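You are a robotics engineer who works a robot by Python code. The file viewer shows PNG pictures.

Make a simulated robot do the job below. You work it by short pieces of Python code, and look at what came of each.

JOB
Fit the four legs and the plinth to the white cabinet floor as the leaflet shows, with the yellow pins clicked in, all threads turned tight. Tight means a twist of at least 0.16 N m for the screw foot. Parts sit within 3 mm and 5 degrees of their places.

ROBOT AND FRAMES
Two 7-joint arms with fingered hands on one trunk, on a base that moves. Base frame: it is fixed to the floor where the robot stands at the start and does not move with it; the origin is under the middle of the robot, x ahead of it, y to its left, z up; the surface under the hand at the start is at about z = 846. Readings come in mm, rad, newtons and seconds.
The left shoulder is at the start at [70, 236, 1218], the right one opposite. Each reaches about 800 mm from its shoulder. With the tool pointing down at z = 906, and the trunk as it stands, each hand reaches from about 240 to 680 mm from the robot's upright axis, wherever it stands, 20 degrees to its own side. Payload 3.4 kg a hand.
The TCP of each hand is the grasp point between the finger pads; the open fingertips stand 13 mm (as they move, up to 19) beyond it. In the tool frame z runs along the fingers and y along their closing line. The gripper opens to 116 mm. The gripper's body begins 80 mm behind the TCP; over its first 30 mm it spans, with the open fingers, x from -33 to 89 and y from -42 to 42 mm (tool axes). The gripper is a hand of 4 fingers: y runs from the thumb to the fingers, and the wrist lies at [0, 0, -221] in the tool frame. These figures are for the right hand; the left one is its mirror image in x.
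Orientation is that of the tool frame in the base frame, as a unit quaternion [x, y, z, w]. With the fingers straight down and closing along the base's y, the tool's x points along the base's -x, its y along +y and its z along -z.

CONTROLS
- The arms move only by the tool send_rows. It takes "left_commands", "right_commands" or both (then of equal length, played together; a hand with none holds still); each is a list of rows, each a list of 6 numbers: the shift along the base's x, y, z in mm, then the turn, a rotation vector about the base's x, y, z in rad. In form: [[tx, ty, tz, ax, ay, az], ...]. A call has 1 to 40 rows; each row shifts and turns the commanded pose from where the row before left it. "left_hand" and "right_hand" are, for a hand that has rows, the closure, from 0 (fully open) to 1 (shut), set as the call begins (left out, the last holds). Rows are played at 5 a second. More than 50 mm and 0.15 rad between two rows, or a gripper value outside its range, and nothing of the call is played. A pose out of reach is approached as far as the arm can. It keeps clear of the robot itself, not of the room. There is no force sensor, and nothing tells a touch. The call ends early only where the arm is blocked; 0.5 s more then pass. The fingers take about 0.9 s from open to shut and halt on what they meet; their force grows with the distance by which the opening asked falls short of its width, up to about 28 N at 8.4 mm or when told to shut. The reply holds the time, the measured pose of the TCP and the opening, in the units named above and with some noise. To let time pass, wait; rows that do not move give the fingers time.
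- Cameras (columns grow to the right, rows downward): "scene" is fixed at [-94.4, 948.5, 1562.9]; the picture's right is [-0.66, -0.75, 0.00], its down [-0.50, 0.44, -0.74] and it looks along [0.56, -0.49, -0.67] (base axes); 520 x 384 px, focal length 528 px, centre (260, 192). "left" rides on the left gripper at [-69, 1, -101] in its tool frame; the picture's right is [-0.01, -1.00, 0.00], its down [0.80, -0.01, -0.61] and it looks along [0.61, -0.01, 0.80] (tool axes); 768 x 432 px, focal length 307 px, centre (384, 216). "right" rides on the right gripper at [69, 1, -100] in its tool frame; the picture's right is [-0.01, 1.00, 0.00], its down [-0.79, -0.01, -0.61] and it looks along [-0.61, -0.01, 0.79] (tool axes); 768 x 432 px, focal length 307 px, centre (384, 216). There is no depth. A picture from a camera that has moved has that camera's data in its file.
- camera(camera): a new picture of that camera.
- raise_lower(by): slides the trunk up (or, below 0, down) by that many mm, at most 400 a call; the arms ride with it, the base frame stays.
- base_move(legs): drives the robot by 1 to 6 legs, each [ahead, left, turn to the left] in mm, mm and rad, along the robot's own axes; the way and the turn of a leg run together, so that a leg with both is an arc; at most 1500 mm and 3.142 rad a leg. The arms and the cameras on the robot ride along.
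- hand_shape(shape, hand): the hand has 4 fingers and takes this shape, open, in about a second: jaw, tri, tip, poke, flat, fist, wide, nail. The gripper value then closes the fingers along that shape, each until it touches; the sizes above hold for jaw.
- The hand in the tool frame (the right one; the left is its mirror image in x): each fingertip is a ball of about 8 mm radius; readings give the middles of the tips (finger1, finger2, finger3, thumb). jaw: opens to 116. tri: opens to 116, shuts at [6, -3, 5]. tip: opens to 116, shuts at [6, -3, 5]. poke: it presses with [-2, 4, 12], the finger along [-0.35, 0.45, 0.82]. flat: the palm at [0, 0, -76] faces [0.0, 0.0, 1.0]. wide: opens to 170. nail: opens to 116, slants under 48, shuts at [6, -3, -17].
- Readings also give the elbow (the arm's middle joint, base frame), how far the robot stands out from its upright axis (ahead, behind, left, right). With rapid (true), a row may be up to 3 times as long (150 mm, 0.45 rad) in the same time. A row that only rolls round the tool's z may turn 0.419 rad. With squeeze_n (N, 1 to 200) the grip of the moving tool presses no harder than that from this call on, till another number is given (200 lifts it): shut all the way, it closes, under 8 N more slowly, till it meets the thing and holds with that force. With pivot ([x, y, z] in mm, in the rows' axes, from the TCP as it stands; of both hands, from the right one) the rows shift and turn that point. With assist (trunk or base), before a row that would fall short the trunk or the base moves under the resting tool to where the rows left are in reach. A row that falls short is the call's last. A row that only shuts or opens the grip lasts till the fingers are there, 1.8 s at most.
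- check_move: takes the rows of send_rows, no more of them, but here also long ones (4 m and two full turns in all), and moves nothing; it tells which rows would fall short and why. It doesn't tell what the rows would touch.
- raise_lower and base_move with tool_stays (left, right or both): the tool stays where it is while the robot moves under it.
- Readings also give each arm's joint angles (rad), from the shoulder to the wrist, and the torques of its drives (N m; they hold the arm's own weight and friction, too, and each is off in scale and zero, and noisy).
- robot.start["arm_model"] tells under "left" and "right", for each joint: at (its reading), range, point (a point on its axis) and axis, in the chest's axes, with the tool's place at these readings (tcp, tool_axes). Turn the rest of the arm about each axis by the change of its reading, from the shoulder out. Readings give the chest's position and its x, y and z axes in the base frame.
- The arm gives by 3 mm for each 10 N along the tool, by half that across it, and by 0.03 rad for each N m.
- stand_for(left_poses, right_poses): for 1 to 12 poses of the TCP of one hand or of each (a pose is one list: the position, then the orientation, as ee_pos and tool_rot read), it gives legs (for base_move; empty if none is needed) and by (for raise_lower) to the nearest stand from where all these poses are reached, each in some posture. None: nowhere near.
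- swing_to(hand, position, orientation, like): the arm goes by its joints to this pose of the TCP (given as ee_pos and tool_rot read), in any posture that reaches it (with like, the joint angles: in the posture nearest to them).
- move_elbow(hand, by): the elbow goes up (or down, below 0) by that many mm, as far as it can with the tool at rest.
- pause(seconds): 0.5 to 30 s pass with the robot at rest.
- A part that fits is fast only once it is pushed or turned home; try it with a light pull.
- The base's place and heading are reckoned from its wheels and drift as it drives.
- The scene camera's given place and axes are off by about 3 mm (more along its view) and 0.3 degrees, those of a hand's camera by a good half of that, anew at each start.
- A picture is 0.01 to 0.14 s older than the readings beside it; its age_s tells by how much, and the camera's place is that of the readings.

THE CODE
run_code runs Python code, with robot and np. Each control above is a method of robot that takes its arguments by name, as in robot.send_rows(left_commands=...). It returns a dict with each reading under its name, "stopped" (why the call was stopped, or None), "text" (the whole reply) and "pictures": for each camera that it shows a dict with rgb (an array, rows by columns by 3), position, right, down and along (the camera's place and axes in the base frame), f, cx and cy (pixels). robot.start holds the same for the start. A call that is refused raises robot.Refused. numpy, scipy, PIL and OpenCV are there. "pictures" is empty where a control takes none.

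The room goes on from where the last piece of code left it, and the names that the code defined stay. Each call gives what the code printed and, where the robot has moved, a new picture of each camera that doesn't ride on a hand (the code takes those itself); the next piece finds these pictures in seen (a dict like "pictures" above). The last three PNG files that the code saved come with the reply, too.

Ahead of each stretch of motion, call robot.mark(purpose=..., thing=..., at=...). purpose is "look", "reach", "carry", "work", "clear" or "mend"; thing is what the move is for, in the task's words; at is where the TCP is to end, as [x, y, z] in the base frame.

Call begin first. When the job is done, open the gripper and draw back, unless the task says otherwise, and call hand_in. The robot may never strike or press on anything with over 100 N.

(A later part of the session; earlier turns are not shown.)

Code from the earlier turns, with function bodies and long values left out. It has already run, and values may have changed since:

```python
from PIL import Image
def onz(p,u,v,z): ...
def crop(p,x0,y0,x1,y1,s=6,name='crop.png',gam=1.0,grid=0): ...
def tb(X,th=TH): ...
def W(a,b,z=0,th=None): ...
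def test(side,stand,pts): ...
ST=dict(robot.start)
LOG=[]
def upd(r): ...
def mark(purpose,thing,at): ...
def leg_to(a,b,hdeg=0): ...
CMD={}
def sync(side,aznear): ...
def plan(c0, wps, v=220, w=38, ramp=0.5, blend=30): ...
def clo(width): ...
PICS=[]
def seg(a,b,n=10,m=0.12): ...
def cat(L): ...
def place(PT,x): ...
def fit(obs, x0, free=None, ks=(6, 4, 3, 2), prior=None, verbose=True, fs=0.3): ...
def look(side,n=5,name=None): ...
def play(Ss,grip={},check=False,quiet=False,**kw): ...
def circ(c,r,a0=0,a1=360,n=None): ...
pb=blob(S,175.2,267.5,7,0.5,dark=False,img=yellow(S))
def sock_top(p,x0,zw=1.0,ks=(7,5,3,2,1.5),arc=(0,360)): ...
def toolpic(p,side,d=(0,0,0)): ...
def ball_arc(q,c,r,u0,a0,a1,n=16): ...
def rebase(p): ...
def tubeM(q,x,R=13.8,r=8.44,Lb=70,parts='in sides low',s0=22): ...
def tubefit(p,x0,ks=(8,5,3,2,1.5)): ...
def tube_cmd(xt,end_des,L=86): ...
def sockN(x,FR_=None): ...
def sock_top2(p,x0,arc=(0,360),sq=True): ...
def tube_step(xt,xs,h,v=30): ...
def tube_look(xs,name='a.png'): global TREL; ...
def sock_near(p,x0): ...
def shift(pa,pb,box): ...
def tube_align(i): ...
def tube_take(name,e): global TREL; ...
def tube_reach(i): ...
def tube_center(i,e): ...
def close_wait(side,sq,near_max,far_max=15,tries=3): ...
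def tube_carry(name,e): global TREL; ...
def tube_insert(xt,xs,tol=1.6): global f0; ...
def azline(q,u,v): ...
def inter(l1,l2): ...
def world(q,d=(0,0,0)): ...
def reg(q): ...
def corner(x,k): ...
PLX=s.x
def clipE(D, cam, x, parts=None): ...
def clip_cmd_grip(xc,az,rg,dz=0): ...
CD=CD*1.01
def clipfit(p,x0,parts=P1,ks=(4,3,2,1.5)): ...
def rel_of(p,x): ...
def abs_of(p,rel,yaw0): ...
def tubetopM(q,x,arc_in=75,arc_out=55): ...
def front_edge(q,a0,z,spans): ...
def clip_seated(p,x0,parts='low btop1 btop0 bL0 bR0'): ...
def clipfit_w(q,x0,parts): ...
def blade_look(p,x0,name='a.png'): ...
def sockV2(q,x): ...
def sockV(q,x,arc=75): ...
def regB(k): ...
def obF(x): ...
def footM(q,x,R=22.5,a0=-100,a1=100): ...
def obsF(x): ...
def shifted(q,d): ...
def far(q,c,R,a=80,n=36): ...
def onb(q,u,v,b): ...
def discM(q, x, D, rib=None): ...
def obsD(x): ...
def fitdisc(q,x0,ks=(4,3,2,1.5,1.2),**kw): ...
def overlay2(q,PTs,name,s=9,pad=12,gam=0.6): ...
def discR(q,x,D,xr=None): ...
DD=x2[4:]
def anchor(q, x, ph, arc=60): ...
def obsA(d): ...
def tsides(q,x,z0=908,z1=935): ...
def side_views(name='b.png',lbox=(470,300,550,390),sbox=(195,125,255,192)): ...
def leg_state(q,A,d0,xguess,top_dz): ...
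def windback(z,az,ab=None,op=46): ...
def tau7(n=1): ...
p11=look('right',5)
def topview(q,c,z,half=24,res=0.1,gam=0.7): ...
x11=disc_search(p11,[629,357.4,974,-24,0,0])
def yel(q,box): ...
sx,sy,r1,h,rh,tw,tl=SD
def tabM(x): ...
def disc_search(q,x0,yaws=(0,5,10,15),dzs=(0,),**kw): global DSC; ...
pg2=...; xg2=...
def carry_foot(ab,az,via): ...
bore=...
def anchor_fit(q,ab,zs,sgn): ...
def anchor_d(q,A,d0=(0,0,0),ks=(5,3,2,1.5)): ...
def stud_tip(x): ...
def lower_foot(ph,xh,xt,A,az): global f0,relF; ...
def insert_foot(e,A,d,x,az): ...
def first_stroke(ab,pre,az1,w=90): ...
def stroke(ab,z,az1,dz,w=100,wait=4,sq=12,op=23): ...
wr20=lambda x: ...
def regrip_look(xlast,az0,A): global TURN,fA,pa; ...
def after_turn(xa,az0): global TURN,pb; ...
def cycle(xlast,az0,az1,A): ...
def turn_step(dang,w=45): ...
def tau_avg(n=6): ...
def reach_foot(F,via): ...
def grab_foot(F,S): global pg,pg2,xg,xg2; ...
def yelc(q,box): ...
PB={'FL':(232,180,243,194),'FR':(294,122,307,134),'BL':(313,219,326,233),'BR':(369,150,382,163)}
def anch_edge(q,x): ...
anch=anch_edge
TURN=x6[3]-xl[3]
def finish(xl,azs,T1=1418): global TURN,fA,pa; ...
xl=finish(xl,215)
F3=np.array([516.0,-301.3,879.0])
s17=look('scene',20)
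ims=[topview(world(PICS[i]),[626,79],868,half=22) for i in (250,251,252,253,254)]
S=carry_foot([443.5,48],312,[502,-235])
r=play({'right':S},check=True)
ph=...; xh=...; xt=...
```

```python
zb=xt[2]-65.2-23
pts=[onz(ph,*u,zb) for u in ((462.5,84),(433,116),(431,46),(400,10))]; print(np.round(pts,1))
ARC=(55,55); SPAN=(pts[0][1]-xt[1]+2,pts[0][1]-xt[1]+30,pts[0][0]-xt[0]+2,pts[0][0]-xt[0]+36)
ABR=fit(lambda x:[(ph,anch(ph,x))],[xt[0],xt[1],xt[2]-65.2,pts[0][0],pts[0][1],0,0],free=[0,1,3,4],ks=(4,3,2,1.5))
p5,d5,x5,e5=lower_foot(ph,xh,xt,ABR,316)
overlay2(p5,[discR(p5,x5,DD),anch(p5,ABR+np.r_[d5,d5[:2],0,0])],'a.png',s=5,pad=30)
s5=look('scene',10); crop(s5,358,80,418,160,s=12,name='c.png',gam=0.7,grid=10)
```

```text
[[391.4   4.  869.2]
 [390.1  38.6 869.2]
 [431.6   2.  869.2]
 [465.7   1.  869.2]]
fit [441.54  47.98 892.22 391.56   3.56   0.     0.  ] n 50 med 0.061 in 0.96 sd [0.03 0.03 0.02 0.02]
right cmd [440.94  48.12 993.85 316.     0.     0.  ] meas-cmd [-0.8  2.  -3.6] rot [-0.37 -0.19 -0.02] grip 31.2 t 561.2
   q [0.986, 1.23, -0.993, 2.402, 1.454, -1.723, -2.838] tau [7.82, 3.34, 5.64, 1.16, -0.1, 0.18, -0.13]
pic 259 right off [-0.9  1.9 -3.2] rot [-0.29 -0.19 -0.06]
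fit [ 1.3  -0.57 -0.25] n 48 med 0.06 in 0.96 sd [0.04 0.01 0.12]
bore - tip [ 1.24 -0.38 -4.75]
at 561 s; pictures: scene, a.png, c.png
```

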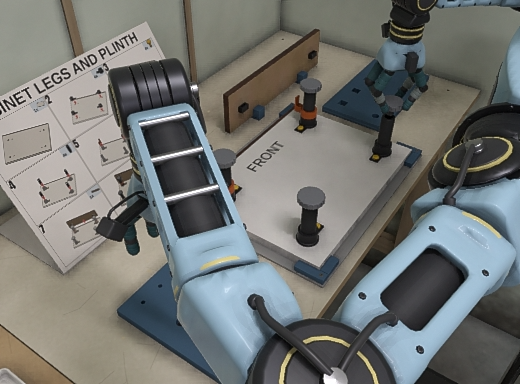

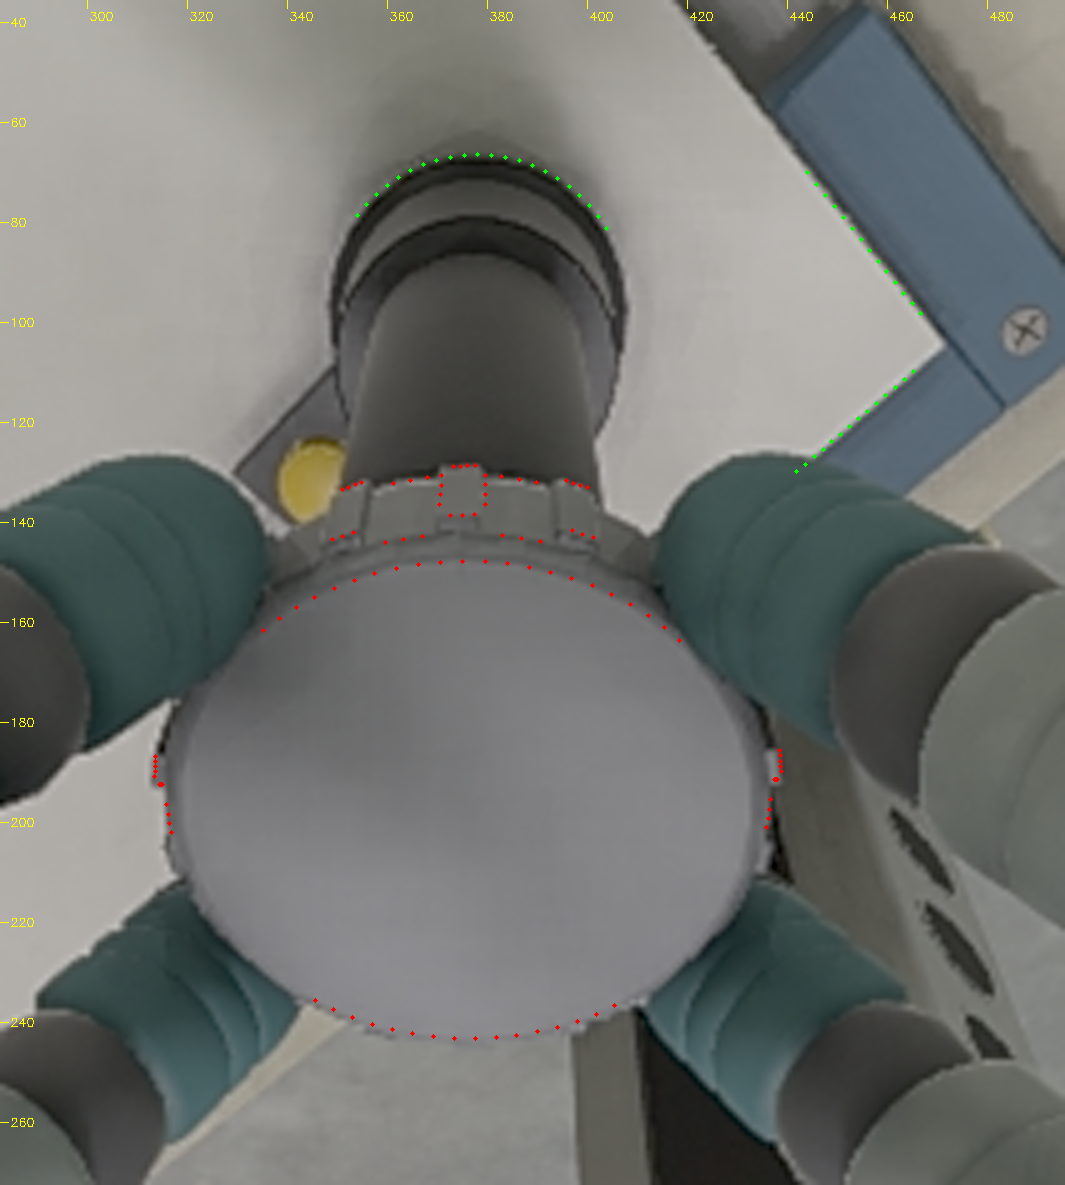

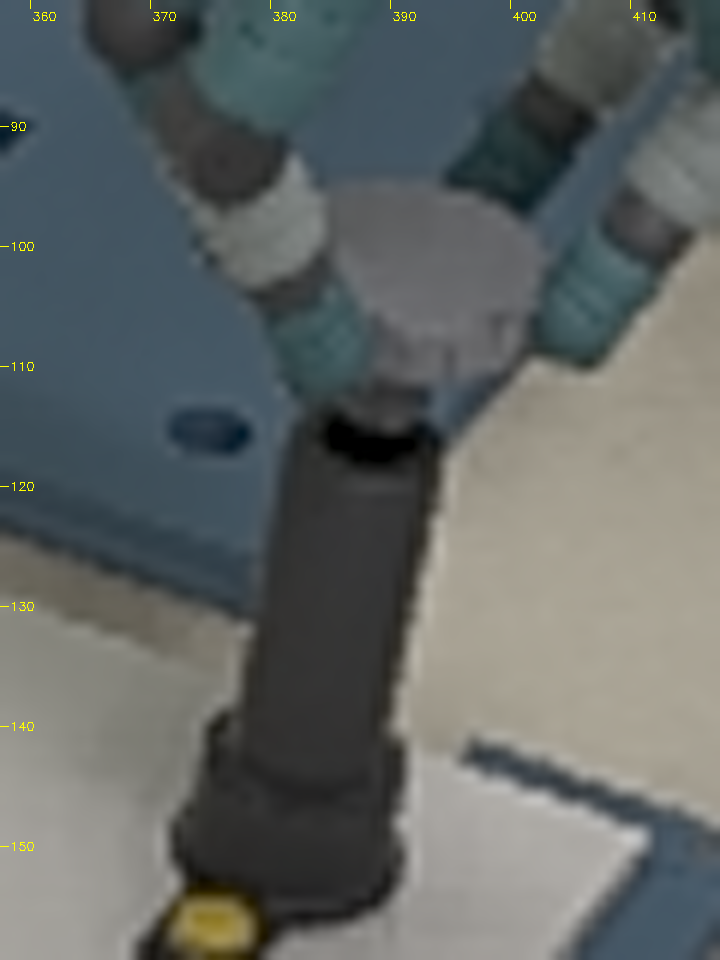

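```python
p6,d6,x6,h6,F6=insert_foot(e5,ABR,d5,x5+np.r_[0,0,-0.6,0,0,0],316)
top6=x6[2]+p6['off'][2]
if top6<984.5 and F6[2]>-11:
    pre=float(np.clip((5+F6[2])*0.4,-1.5,2))
    q7_,xl=first_stroke(CMD['right'][:2]-0.6*(x6[:2]-ABR[:2]-d6[:2]),pre,-13)
    TURN=x6[3]-xl[3]; print('turned',TURN)
    crop(q7_,260,20,500,260,s=4,name='b.png',gam=0.6,grid=20)
    if xl[2]+q7_['off'][2]<top6-1.3 and abs(tau7())<0.2:
        for k in range(3):
            xl,slip,t=cycle(xl,316,-13,ABR)
            if slip is None or abs(slip)>2.5 or abs(t)>0.2: break
        crop(pb,260,20,500,260,s=4,name='a.png',gam=0.6,grid=20)
```

```text
right cmd [442.18  47.74 981.79 316.     0.     0.  ] meas-cmd [-1.8  1.2 -2.6] rot [-0.32 -0.35 -0.02] grip 31.4 t 563.0
   q [0.96, 1.237, -1.009, 2.395, 1.417, -1.693, -2.852] tau [7.03, 3.15, 4.19, 0.79, 0.02, -0.07, -0.08]
pic 261 right off [-1.9  1.  -2.2] rot [-0.26 -0.39 -0.05]
fit [ 1.85  0.26 -1.1 ] n 47 med 0.05 in 0.96 sd [0.04 0.01 0.11]
disc [442.78  47.33 984.67 315.62   1.11   0.  ] score 0.91
F [-0.8 -0.6 -3.7] disc top over socket top 93.54 disc - socket [-0.62 -0.91] top meas 982.5
right cmd [442.55  48.29 978.52 -13.     0.     0.  ] meas-cmd [-1.4  1.1 -1.9] rot [-0.03 -0.11  0.15] grip 31.4 t 568.5
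   q [0.864, 1.208, -0.904, 2.389, 1.403, -1.735, 2.882] tau [6.19, 3.57, 4.03, 1.16, 0.02, 0.08, -0.1]
pic 262 right off [-1.6  1.2 -2.1] rot [-0.04 -0.12  0.07]
disc [443.13  48.03 981.36 -12.91   0.61   0.14] score 0.84
F [-0.8 -0.2 -5.5] tau7 -0.1 top meas 979.3
turned 328.5364329636876
right cmd [442.55  48.29 979.16 316.     0.     0.  ] meas-cmd [-1.2  1.4 -3.2] rot [-0.37 -0.19 -0.02] grip 45.6 t 573.5
   q [0.981, 1.23, -1.035, 2.391, 1.417, -1.695, -2.845] tau [7.39, 2.73, 5.59, 0.97, -0.11, 0.12, -0.04]
pic 263 right off [-1.8  1.4 -3.2] rot [-0.43 -0.14 -0.05]
disc [442.85  48.23 983.32 307.43   0.74  -0.24] score 0.87
socket [443.26  48.06 891.68] disc top over socket top 91.65 top meas 980.1 turn so far 328.2
pic 264 right off [-1.2  1.6 -3.8] rot [ 0.02 -0.04  0.04]
disc [444.11  48.41 981.18 -19.7    0.12   0.56] score 0.78
F [-0.5 -0.3  2.8] tau7 -0.02 slip 1.9 top meas 977.4 TURN 655.3 grip 31.2 t 578.7
right cmd [443.06  48.15 978.98 316.     0.     0.  ] meas-cmd [-0.8  0.7 -3. ] rot [-0.06 -0.1   0.09] grip 45.8 t 583.6
   q [1.004, 1.241, -1.054, 2.388, 1.429, -1.681, -2.854] tau [8.4, 3.05, 6.14, 0.58, 0.1, 0.11, -0.08]
pic 265 right off [-1.6  0.8 -2.8] rot [-0.08 -0.12  0.04]
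disc [442.34  49.03 980.55 322.31   0.41   0.15] score 0.84
socket [442.71  48.54 891.2 ] disc top over socket top 89.35 top meas 977.8 turn so far 653.3
pic 266 right off [-2.1  1.1 -2.6] rot [-0.08 -0.1   0.04]
disc [442.44  48.93 978.04  -6.92  -0.16   0.07] score 0.76
F [ 0.7 -0.7 -3.8] tau7 -0.14 slip -0.2 top meas 975.4 TURN 982.5 grip 29.5 t 589.5
right cmd [442.52  48.79 975.84 316.     0.     0.  ] meas-cmd [-1.5  0.5 -4.7] rot [-0.36  0.07  0.09] grip 46.9 t 594.5
   q [1.011, 1.241, -1.082, 2.389, 1.415, -1.667, -2.848] tau [8.31, 3.76, 5.97, 1.24, 0.1, 0.21, -0.05]
pic 267 right off [-1.7  1.1 -4.1] rot [-0.27  0.04  0.01]
disc [442.89  48.57 978.75 313.47   0.49  -0.06] score 0.89
socket [443.1   48.13 892.05] disc top over socket top 86.7 top meas 974.6 turn so far 982.2
pic 268 right off [-1.7  2.1 -3.7] rot [ 0.1  -0.14 -0.02]
disc [444.33  48.65 975.82 -13.97   0.28   0.41] score 0.82
F [ 0.6 -0.2 -3.1] tau7 0.04 slip 1.6 top meas 972.1 TURN 1309.6 grip 31.1 t 599.7
at 600 s; pictures: scene, b.png, a.png
```

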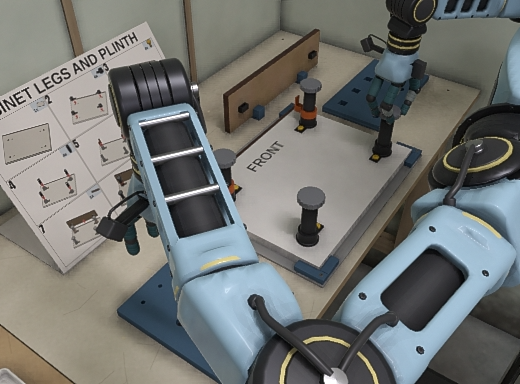

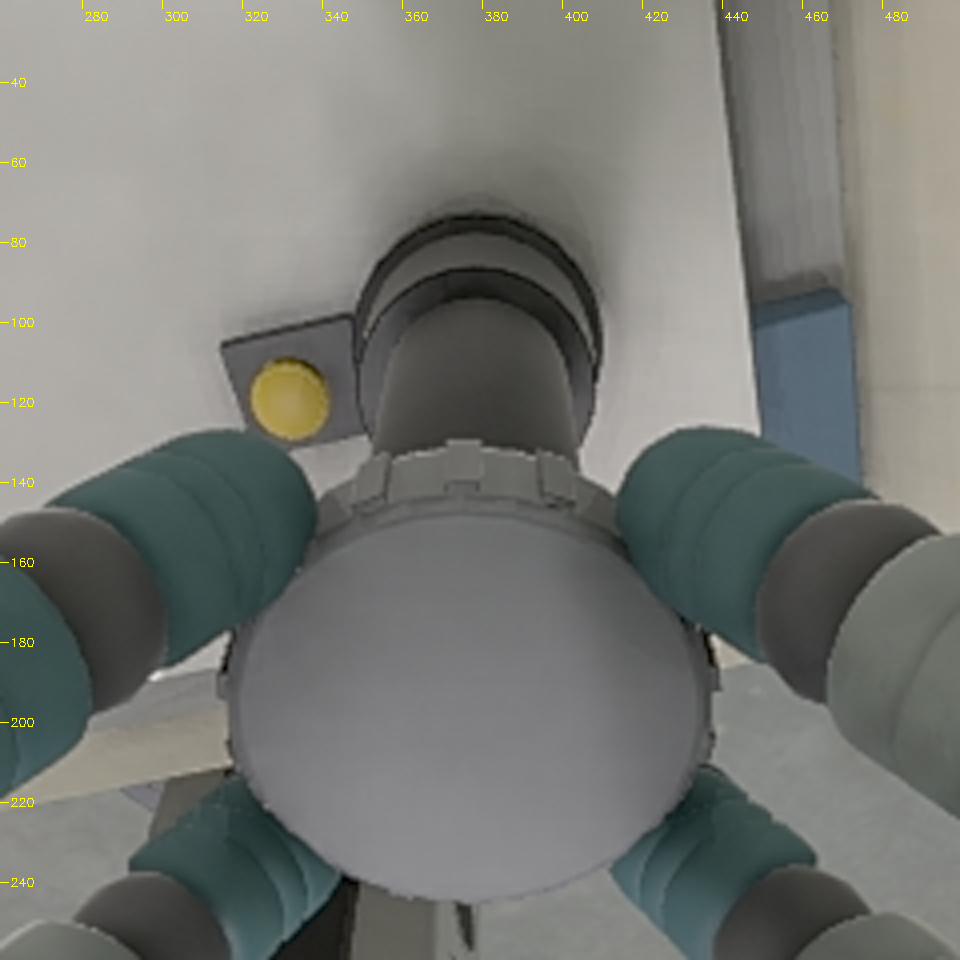

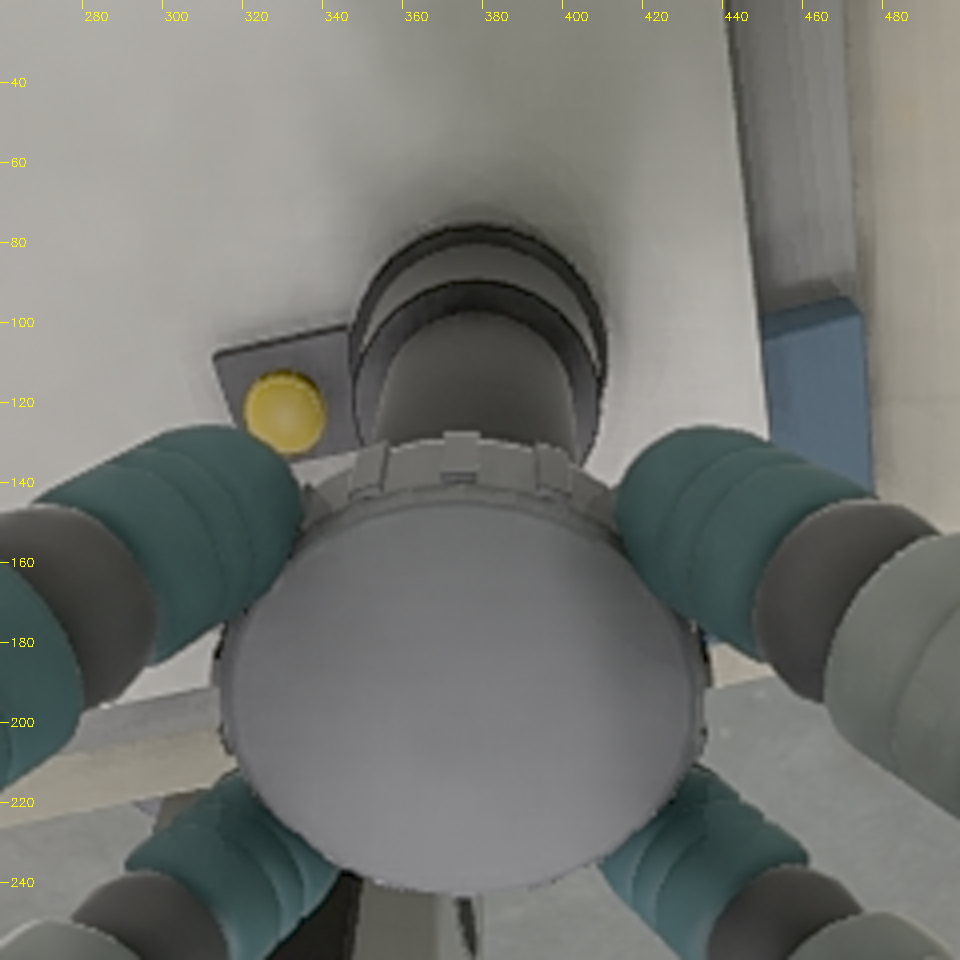

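```python
xl=finish(xl,228,T1=1428)
print(np.round(ST['right_fingertips'],1))
crop(pb,260,20,500,260,s=4,name='a.png',gam=0.6,grid=20)
```

```text
right cmd [443.    48.35 973.62 228.     0.     0.  ] meas-cmd [-2.4  1.4 -2.6] rot [-0.02  0.47  0.26] grip 46.2 t 603.8
   q [0.946, 1.223, -1.018, 2.379, 1.407, -1.688, -1.325] tau [7.25, 3.93, 5.36, 0.85, -0.05, 0.11, -0.14]
pic 269 right off [-2.2  1.1 -2.6] rot [-0.06  0.48  0.24]
disc [441.15  47.97 975.19 226.84  -0.24  -0.65] score 0.82
top meas 972.6 turn 1308.8
pic 270 right off [-1.3  1.7 -3.4] rot [0.3  0.14 0.61]
disc [441.79  48.68 974.71 109.81   0.51   0.31] score 0.8
F [-0.4 -0.6  0.2] tau7 0.01 slip 2.2 top meas 971.3 TURN 1425.8 grip 29.5 t 607.2
pic 271 right off [-2.2  2.3 -3.5] rot [-0.02 -0.    0.85]
disc [441.97  48.74 974.58  91.3    0.13   0.08] score 0.78
F [ 0.1 -0.3  2. ] tau7 0.19 slip 1.5 top meas 971.1 TURN 1444.3 grip 29.0 t 608.5
pic 272 right off [-1.5  2.6 -3.1] rot [ 0.17 -0.22  1.97]
disc [441.58  47.52 972.77  76.93  -1.31   0.17] score 0.68
F [ 0.7 -0.4 -0.2] tau7 0.76 slip 0.6 top meas 969.7 TURN 1458.7 grip 29.5 t 609.8
[[ 19.1  19.7   4.1]
 [-18.9  22.6   3.7]
 [-18.5 -21.1   4.1]
 [ 17.7 -21.4   3.8]]
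at 610 s; pictures: scene, a.png
```

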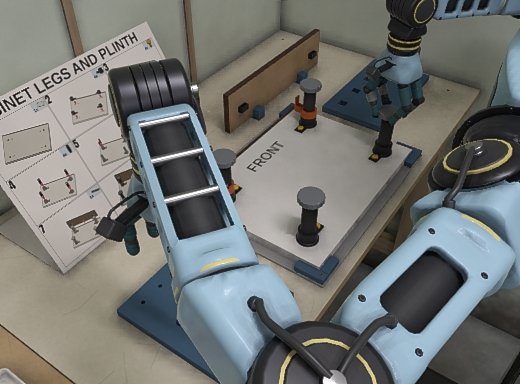

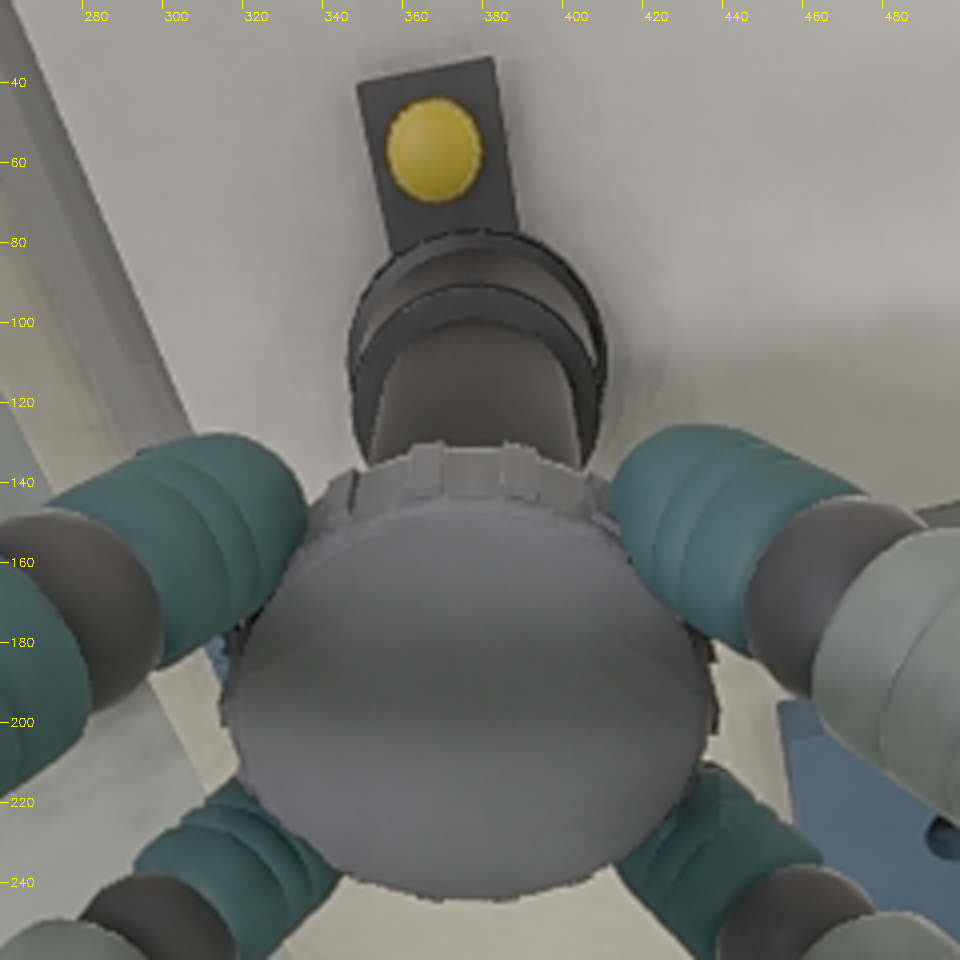

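```python
mark('clear','screw foot',W(CMD['right'][0],CMD['right'][1],1010))
c=CMD['right'].copy()
S=plan(c,[[c[0],c[1],1012,90,0,0]],v=120,w=41,ramp=0.4); S=np.r_[S[:1],S[:1],S]
play({'right':S},{'right':clo(54)})
q20=look('right',6)
def tab_fit(q,x0):
    f=lambda x:[(q,place(cat([seg([24,tw/2,0],[tl,tw/2,0],12),seg([tl,-tw/2,0],[tl,tw/2,0],12),seg([24,-tw/2,0],[tl,-tw/2,0],12)]),x))]
    return fit(f,x0,free=[0,1,3],ks=(4,3,2,1.5))
ims=[topview(world(q),[441,79],868,half=22) for q in (PICS[270],PICS[272],q20)]
Image.fromarray(np.hstack(ims)).save('b.png')
crop(q20,0,0,768,432,s=2,name='a.png',gam=0.7,grid=40)
s17=look('scene',20)
print({k:yelc(s17,b).tolist() for k,b in PB.items()})
crop(s17,190,20,440,280,s=5,name='c.png',gam=0.8,grid=20)
```

```text
right cmd [ 441.89   48.12 1012.     90.      0.      0.  ] meas-cmd [-1.1  1.5 -4.8] rot [ 0.3  -0.2   0.38] grip 54.1 t 612.4
   q [0.97, 1.213, -0.899, 2.396, 1.506, -1.78, 1.1] tau [8.34, 2.87, 5.48, 0.44, 0.02, 0.1, -0.13]
pic 273 right off [-1.6  1.4 -4.5] rot [ 0.28 -0.17  0.33]
{'FL': [236.13, 186.52, 1101.5], 'FR': [300.1, 127.36, 1196.95], 'BL': [318.13, 225.04, 1020.77], 'BR': [375.03, 156.46, 1305.43]}
at 612 s; pictures: scene, b.png, a.png, c.png
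```

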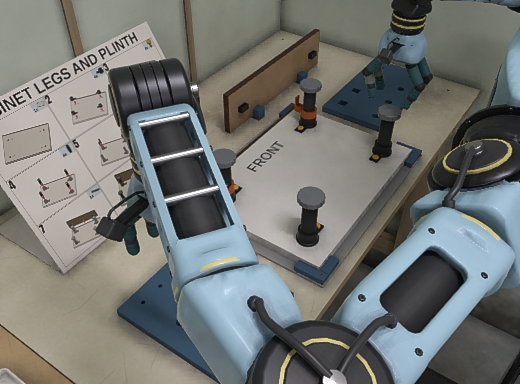

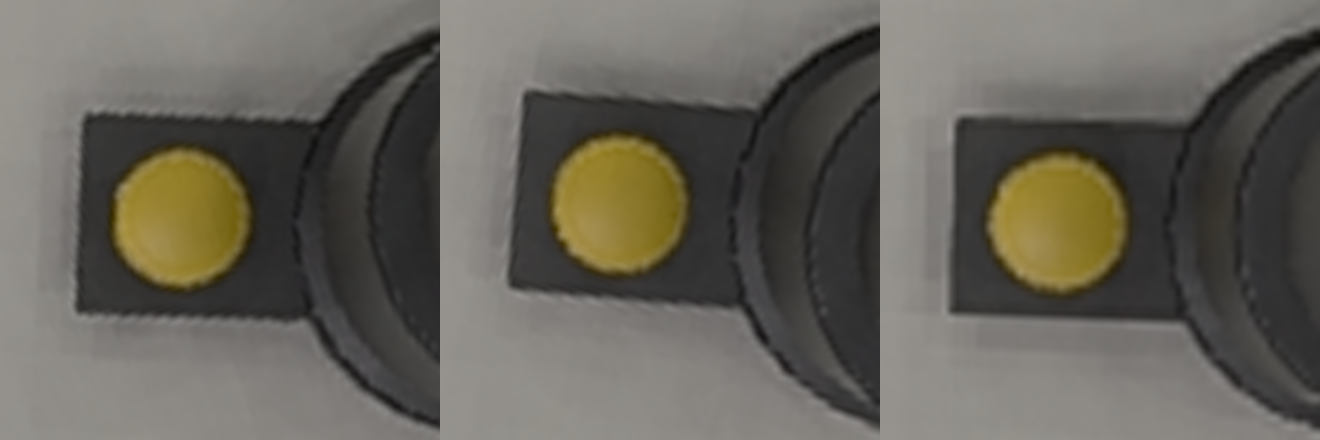

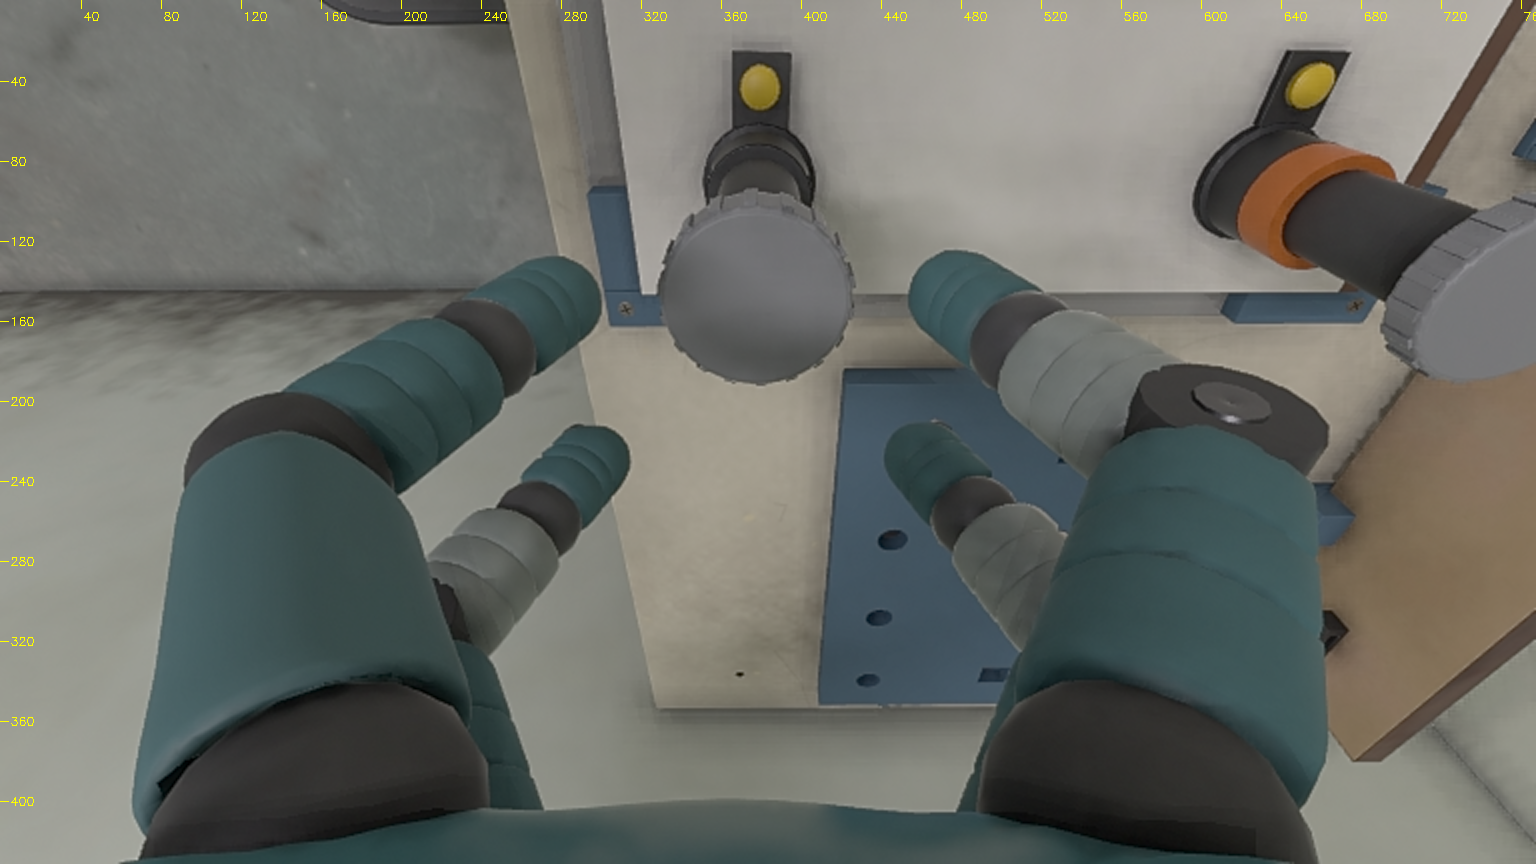

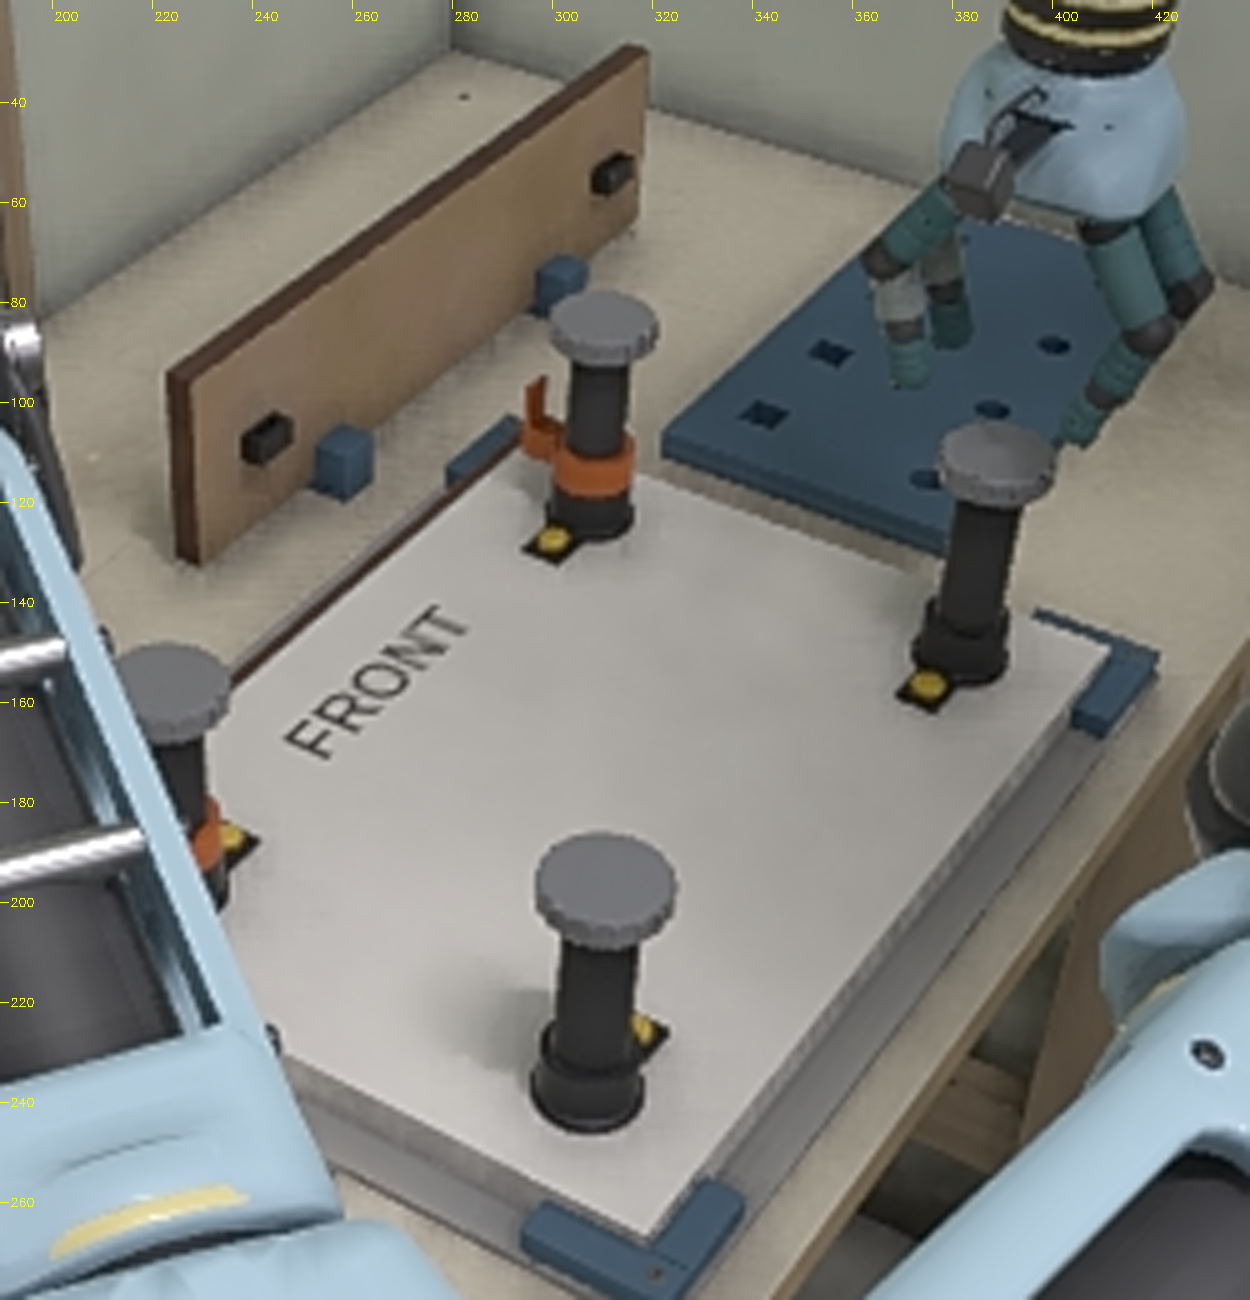

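```python
ims=[topview(world(q20),[626,79],868,half=22,res=0.07),topview(world(PICS[258]),[441,326],868,half=22,res=0.07)]
Image.fromarray(np.hstack(ims)).save('b.png')
print(CD)
print(PLX)
```

```text
[14.385 18.582 15.858  6.9   31.531 35.201 19.356]
[ 763.148   14.631 -234.763  397.586  848.99    98.502   -0.346]
at 612 s; pictures: b.png
```

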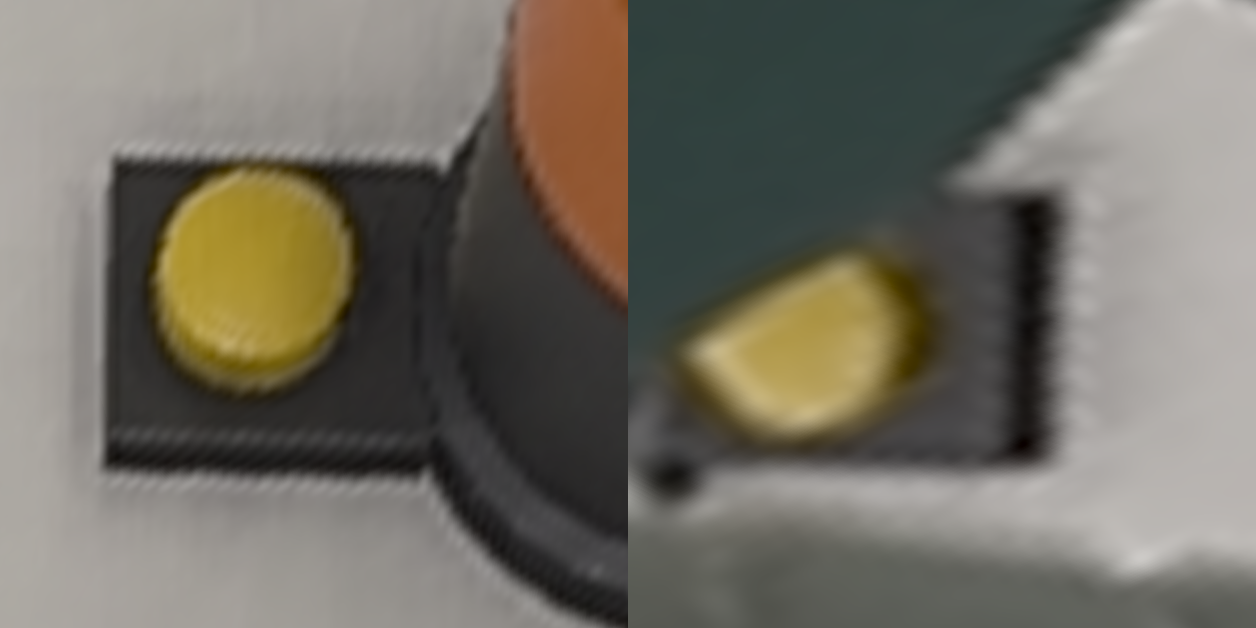

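```python
def clip_fit(q,x0,parts):
    return fit(lambda x:[(q,clipE(CD,q['position'],x,parts))],x0,free=[0,1,3],ks=(5,3,2,1.5))
def blade_fit(q,xs,y0=0):
    zt=xs[2]+CD[2]+CD[6]
    f=lambda y:[(q,place(cat([seg([1.83,-6.9,0],[1.83,6.9,0],10),seg([-1.83,-6.9,0],[-1.83,6.9,0],10),seg([-1.8,6.9,0],[1.8,6.9,0],4,0.2),seg([-1.8,-6.9,0],[1.8,-6.9,0],4,0.2)]),[y[0],y[1],zt,y[2]]))]
    y=fit(f,[xs[0]+33.4,xs[1]+y0,0],ks=(4,2,1.5)); return y,f(y)[0][1]
q=p11; zs=889.5-q['off'][2]
def sockb(q,x,arcs):
    return cat([circ(np.array(x[:3])-[0,0,20],21.1,a,b,14) for a,b in arcs])
xs=fit(lambda x:[(q,sockb(q,x,[(-75,-25),(45,70)]))],[629.5,358,zs],free=[0,1],ks=(4,2,1.5))
y,PT=blade_fit(q,xs); print('blade-socket',y[:2]-xs[:2],'foot top - socket',x11[:2]-xs[:2])
overlay2(q,[sockb(q,xs,[(-75,-25),(45,70)]),PT],'a.png',s=12)
for a0 in (105,150,200,240,280):
    print(a0,test('right',(a0,280,0,0),[(770,-36,928),(770,-36,985),(673,203,945),(673,203,975)]))
```

```text
fit [629.92 358.27 892.41] n 28 med 0.166 in 1.0 sd [0.07 0.06]
fit [663.11 357.2   -2.42] n 28 med 0.222 in 0.96 sd [0.06 0.06 1.21]
blade-socket [33.182 -1.071] foot top - socket [-0.146 -0.037]
105 [19, 17, 0, 0]
150 [0, 0, 0, 0]
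200 [0, 0, 0, 0]
240 [0, 0, 0, 0]
280 [0, 0, 0, 0]
at 612 s; pictures: a.png
```

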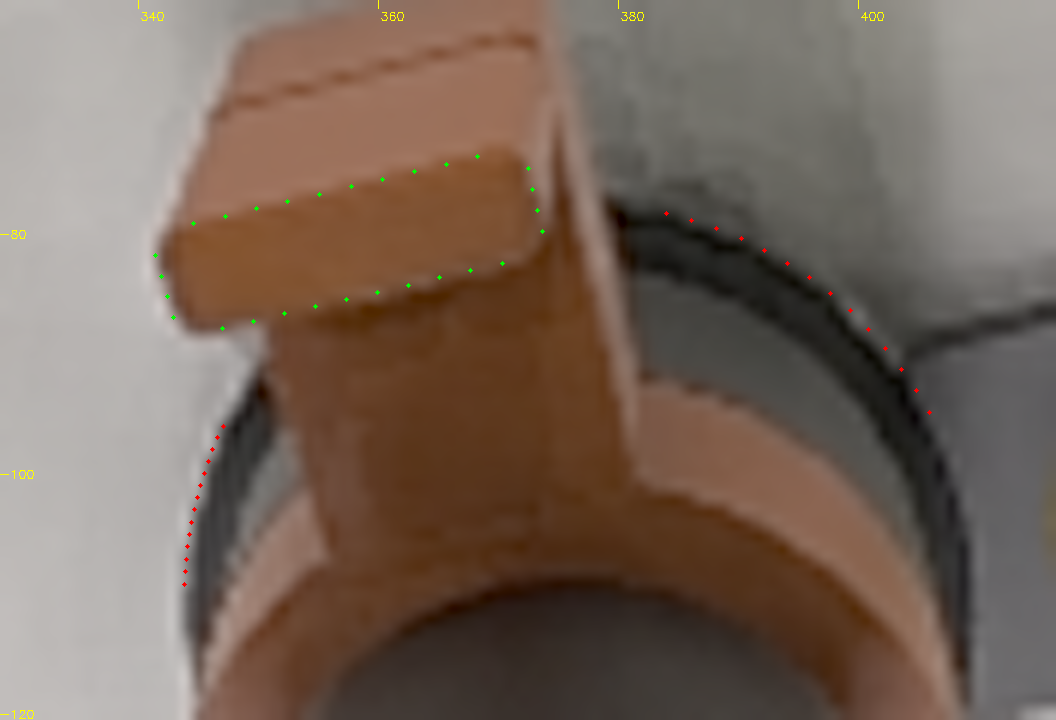

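```python
mark('reach','plinth',W(617,48,1012))
lg=leg_to(280,280); print(lg)
upd(robot.base_move(legs=[lg]))
sync('left',90); sync('right',90); print(CMD)
q21=look('right',8); l21=look('left',8)
crop(q21,0,0,768,432,s=2,name='a.png',gam=0.7,grid=40)
crop(l21,250,200,550,400,s=4,name='b.png',gam=0.7,grid=20)
```

```text
[176.87923944328762, 2.4318067053414407, 0.0003460952792061489]
{'left': array([ 648.322,  652.128, 1070.6  ,   90.702,    0.18 ,    0.142]), 'right': array([ 617.729,   52.415, 1007.9  ,   90.381,    0.161,   -0.019])}
pic 275 right off [-0.7  0.4  0.1] rot [ 0.03  0.07 -0.05]
pic 276 left off [ 1.2 -0.7 -0.2] rot [-0.02  0.03 -0.03]
at 614 s; pictures: scene, a.png, b.png
```

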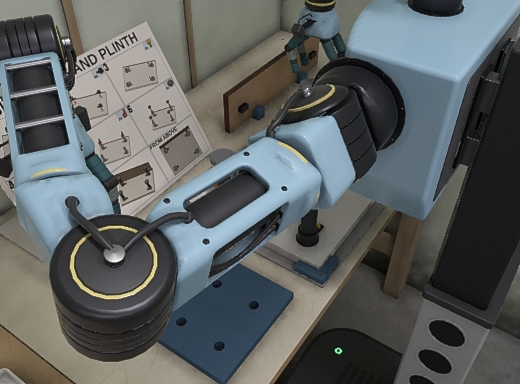

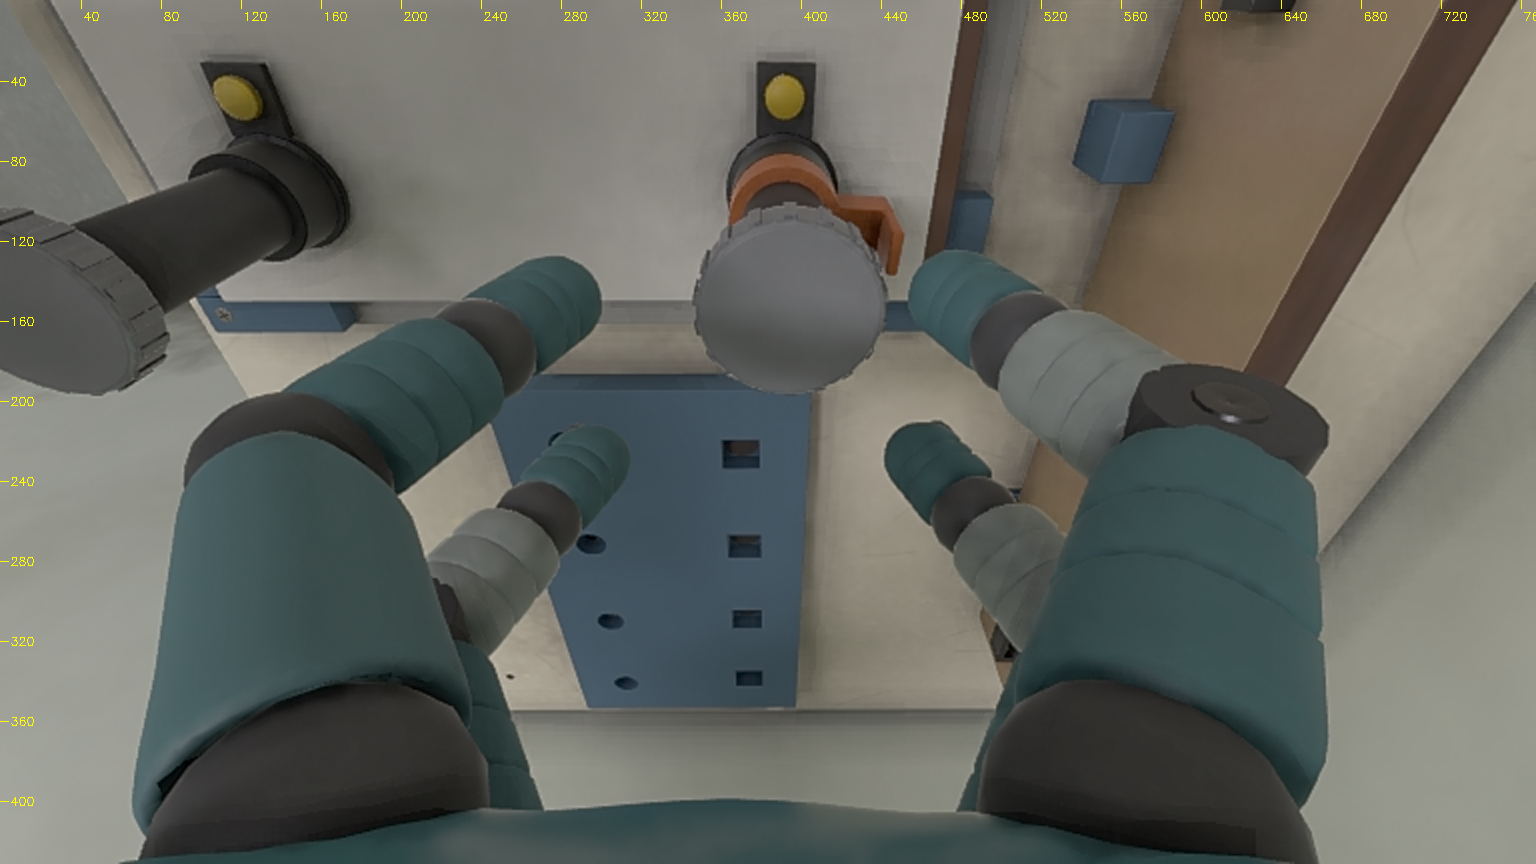

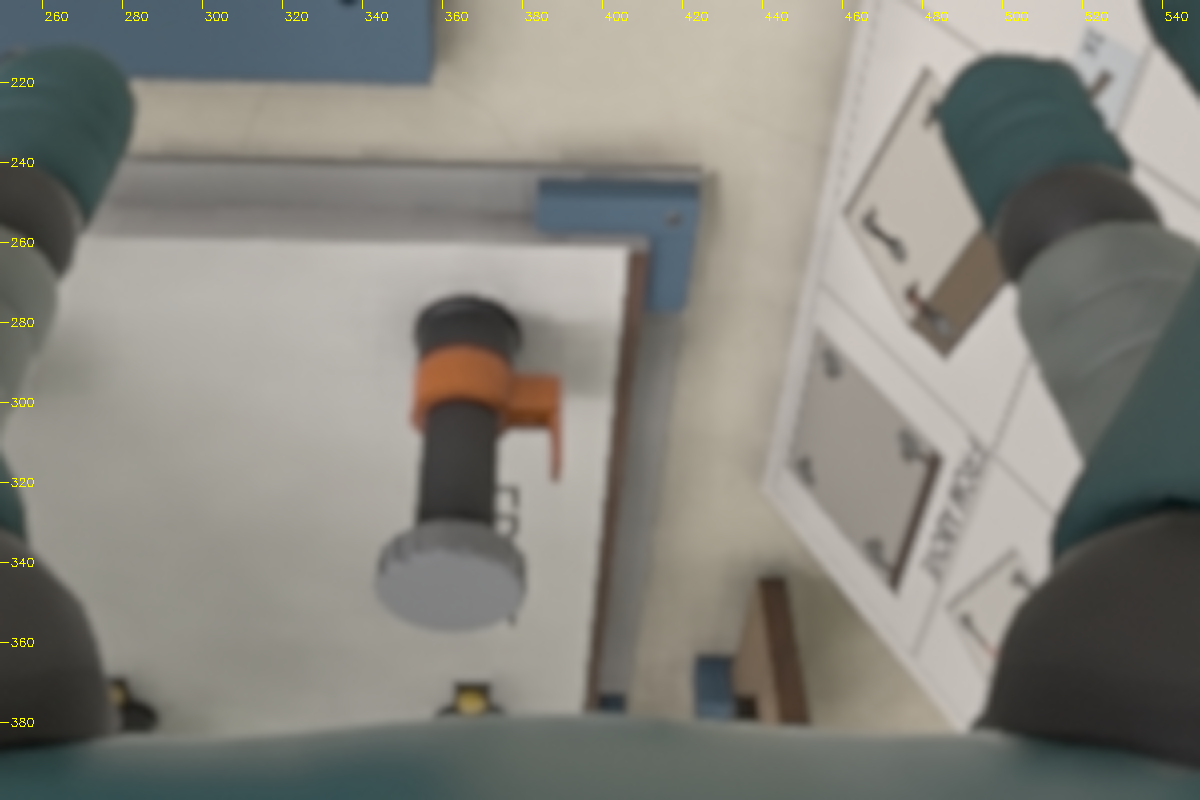

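```python
ims=[topview(world(q),c,868,half=16,res=0.05) for q,c in ((q21,[626,80]),(q20,[626,79]),(q20,[441,79]),(q21,[441,80]))]
Image.fromarray(np.vstack([np.hstack(ims[:2]),np.hstack(ims[2:])])).save('b.png')
q=q21; xs=fit(lambda x:[(q,sockb(q,x,[(120,170),(15,55)]))],[626,49,889.5],free=[0,1],ks=(5,3,2,1.5))
xc=clip_fit(q,[xs[0],xs[1],xs[2]+15.9,0],'armL btop1 btop0 bL0 bL1 btL btR')
print('clip - socket',xc[:2]-xs[:2],'blade - socket',xc[:2]+33.4*np.array([np.cos(np.radians(xc[3])),np.sin(np.radians(xc[3]))])-xs[:2])
overlay2(q,[sockb(q,xs,[(120,170),(15,55)]),clipE(CD,q['position'],xc,'armL btop1 btop0 bL0 bL1 btL btR')],'a.png',s=12)
print(q20['position'],q21['position'])
```

```text
fit [625.5   51.49 889.5 ] n 28 med 0.196 in 1.0 sd [0.07 0.09]
fit [625.52  51.36 905.4   -3.91] n 46 med 0.283 in 0.87 sd [0.11 0.45 0.96]
clip - socket [ 0.021 -0.13 ] blade - socket [33.343 -2.409]
[ 444.288  114.812 1110.373] [ 620.51   119.257 1106.159]
at 614 s; pictures: b.png, a.png
```

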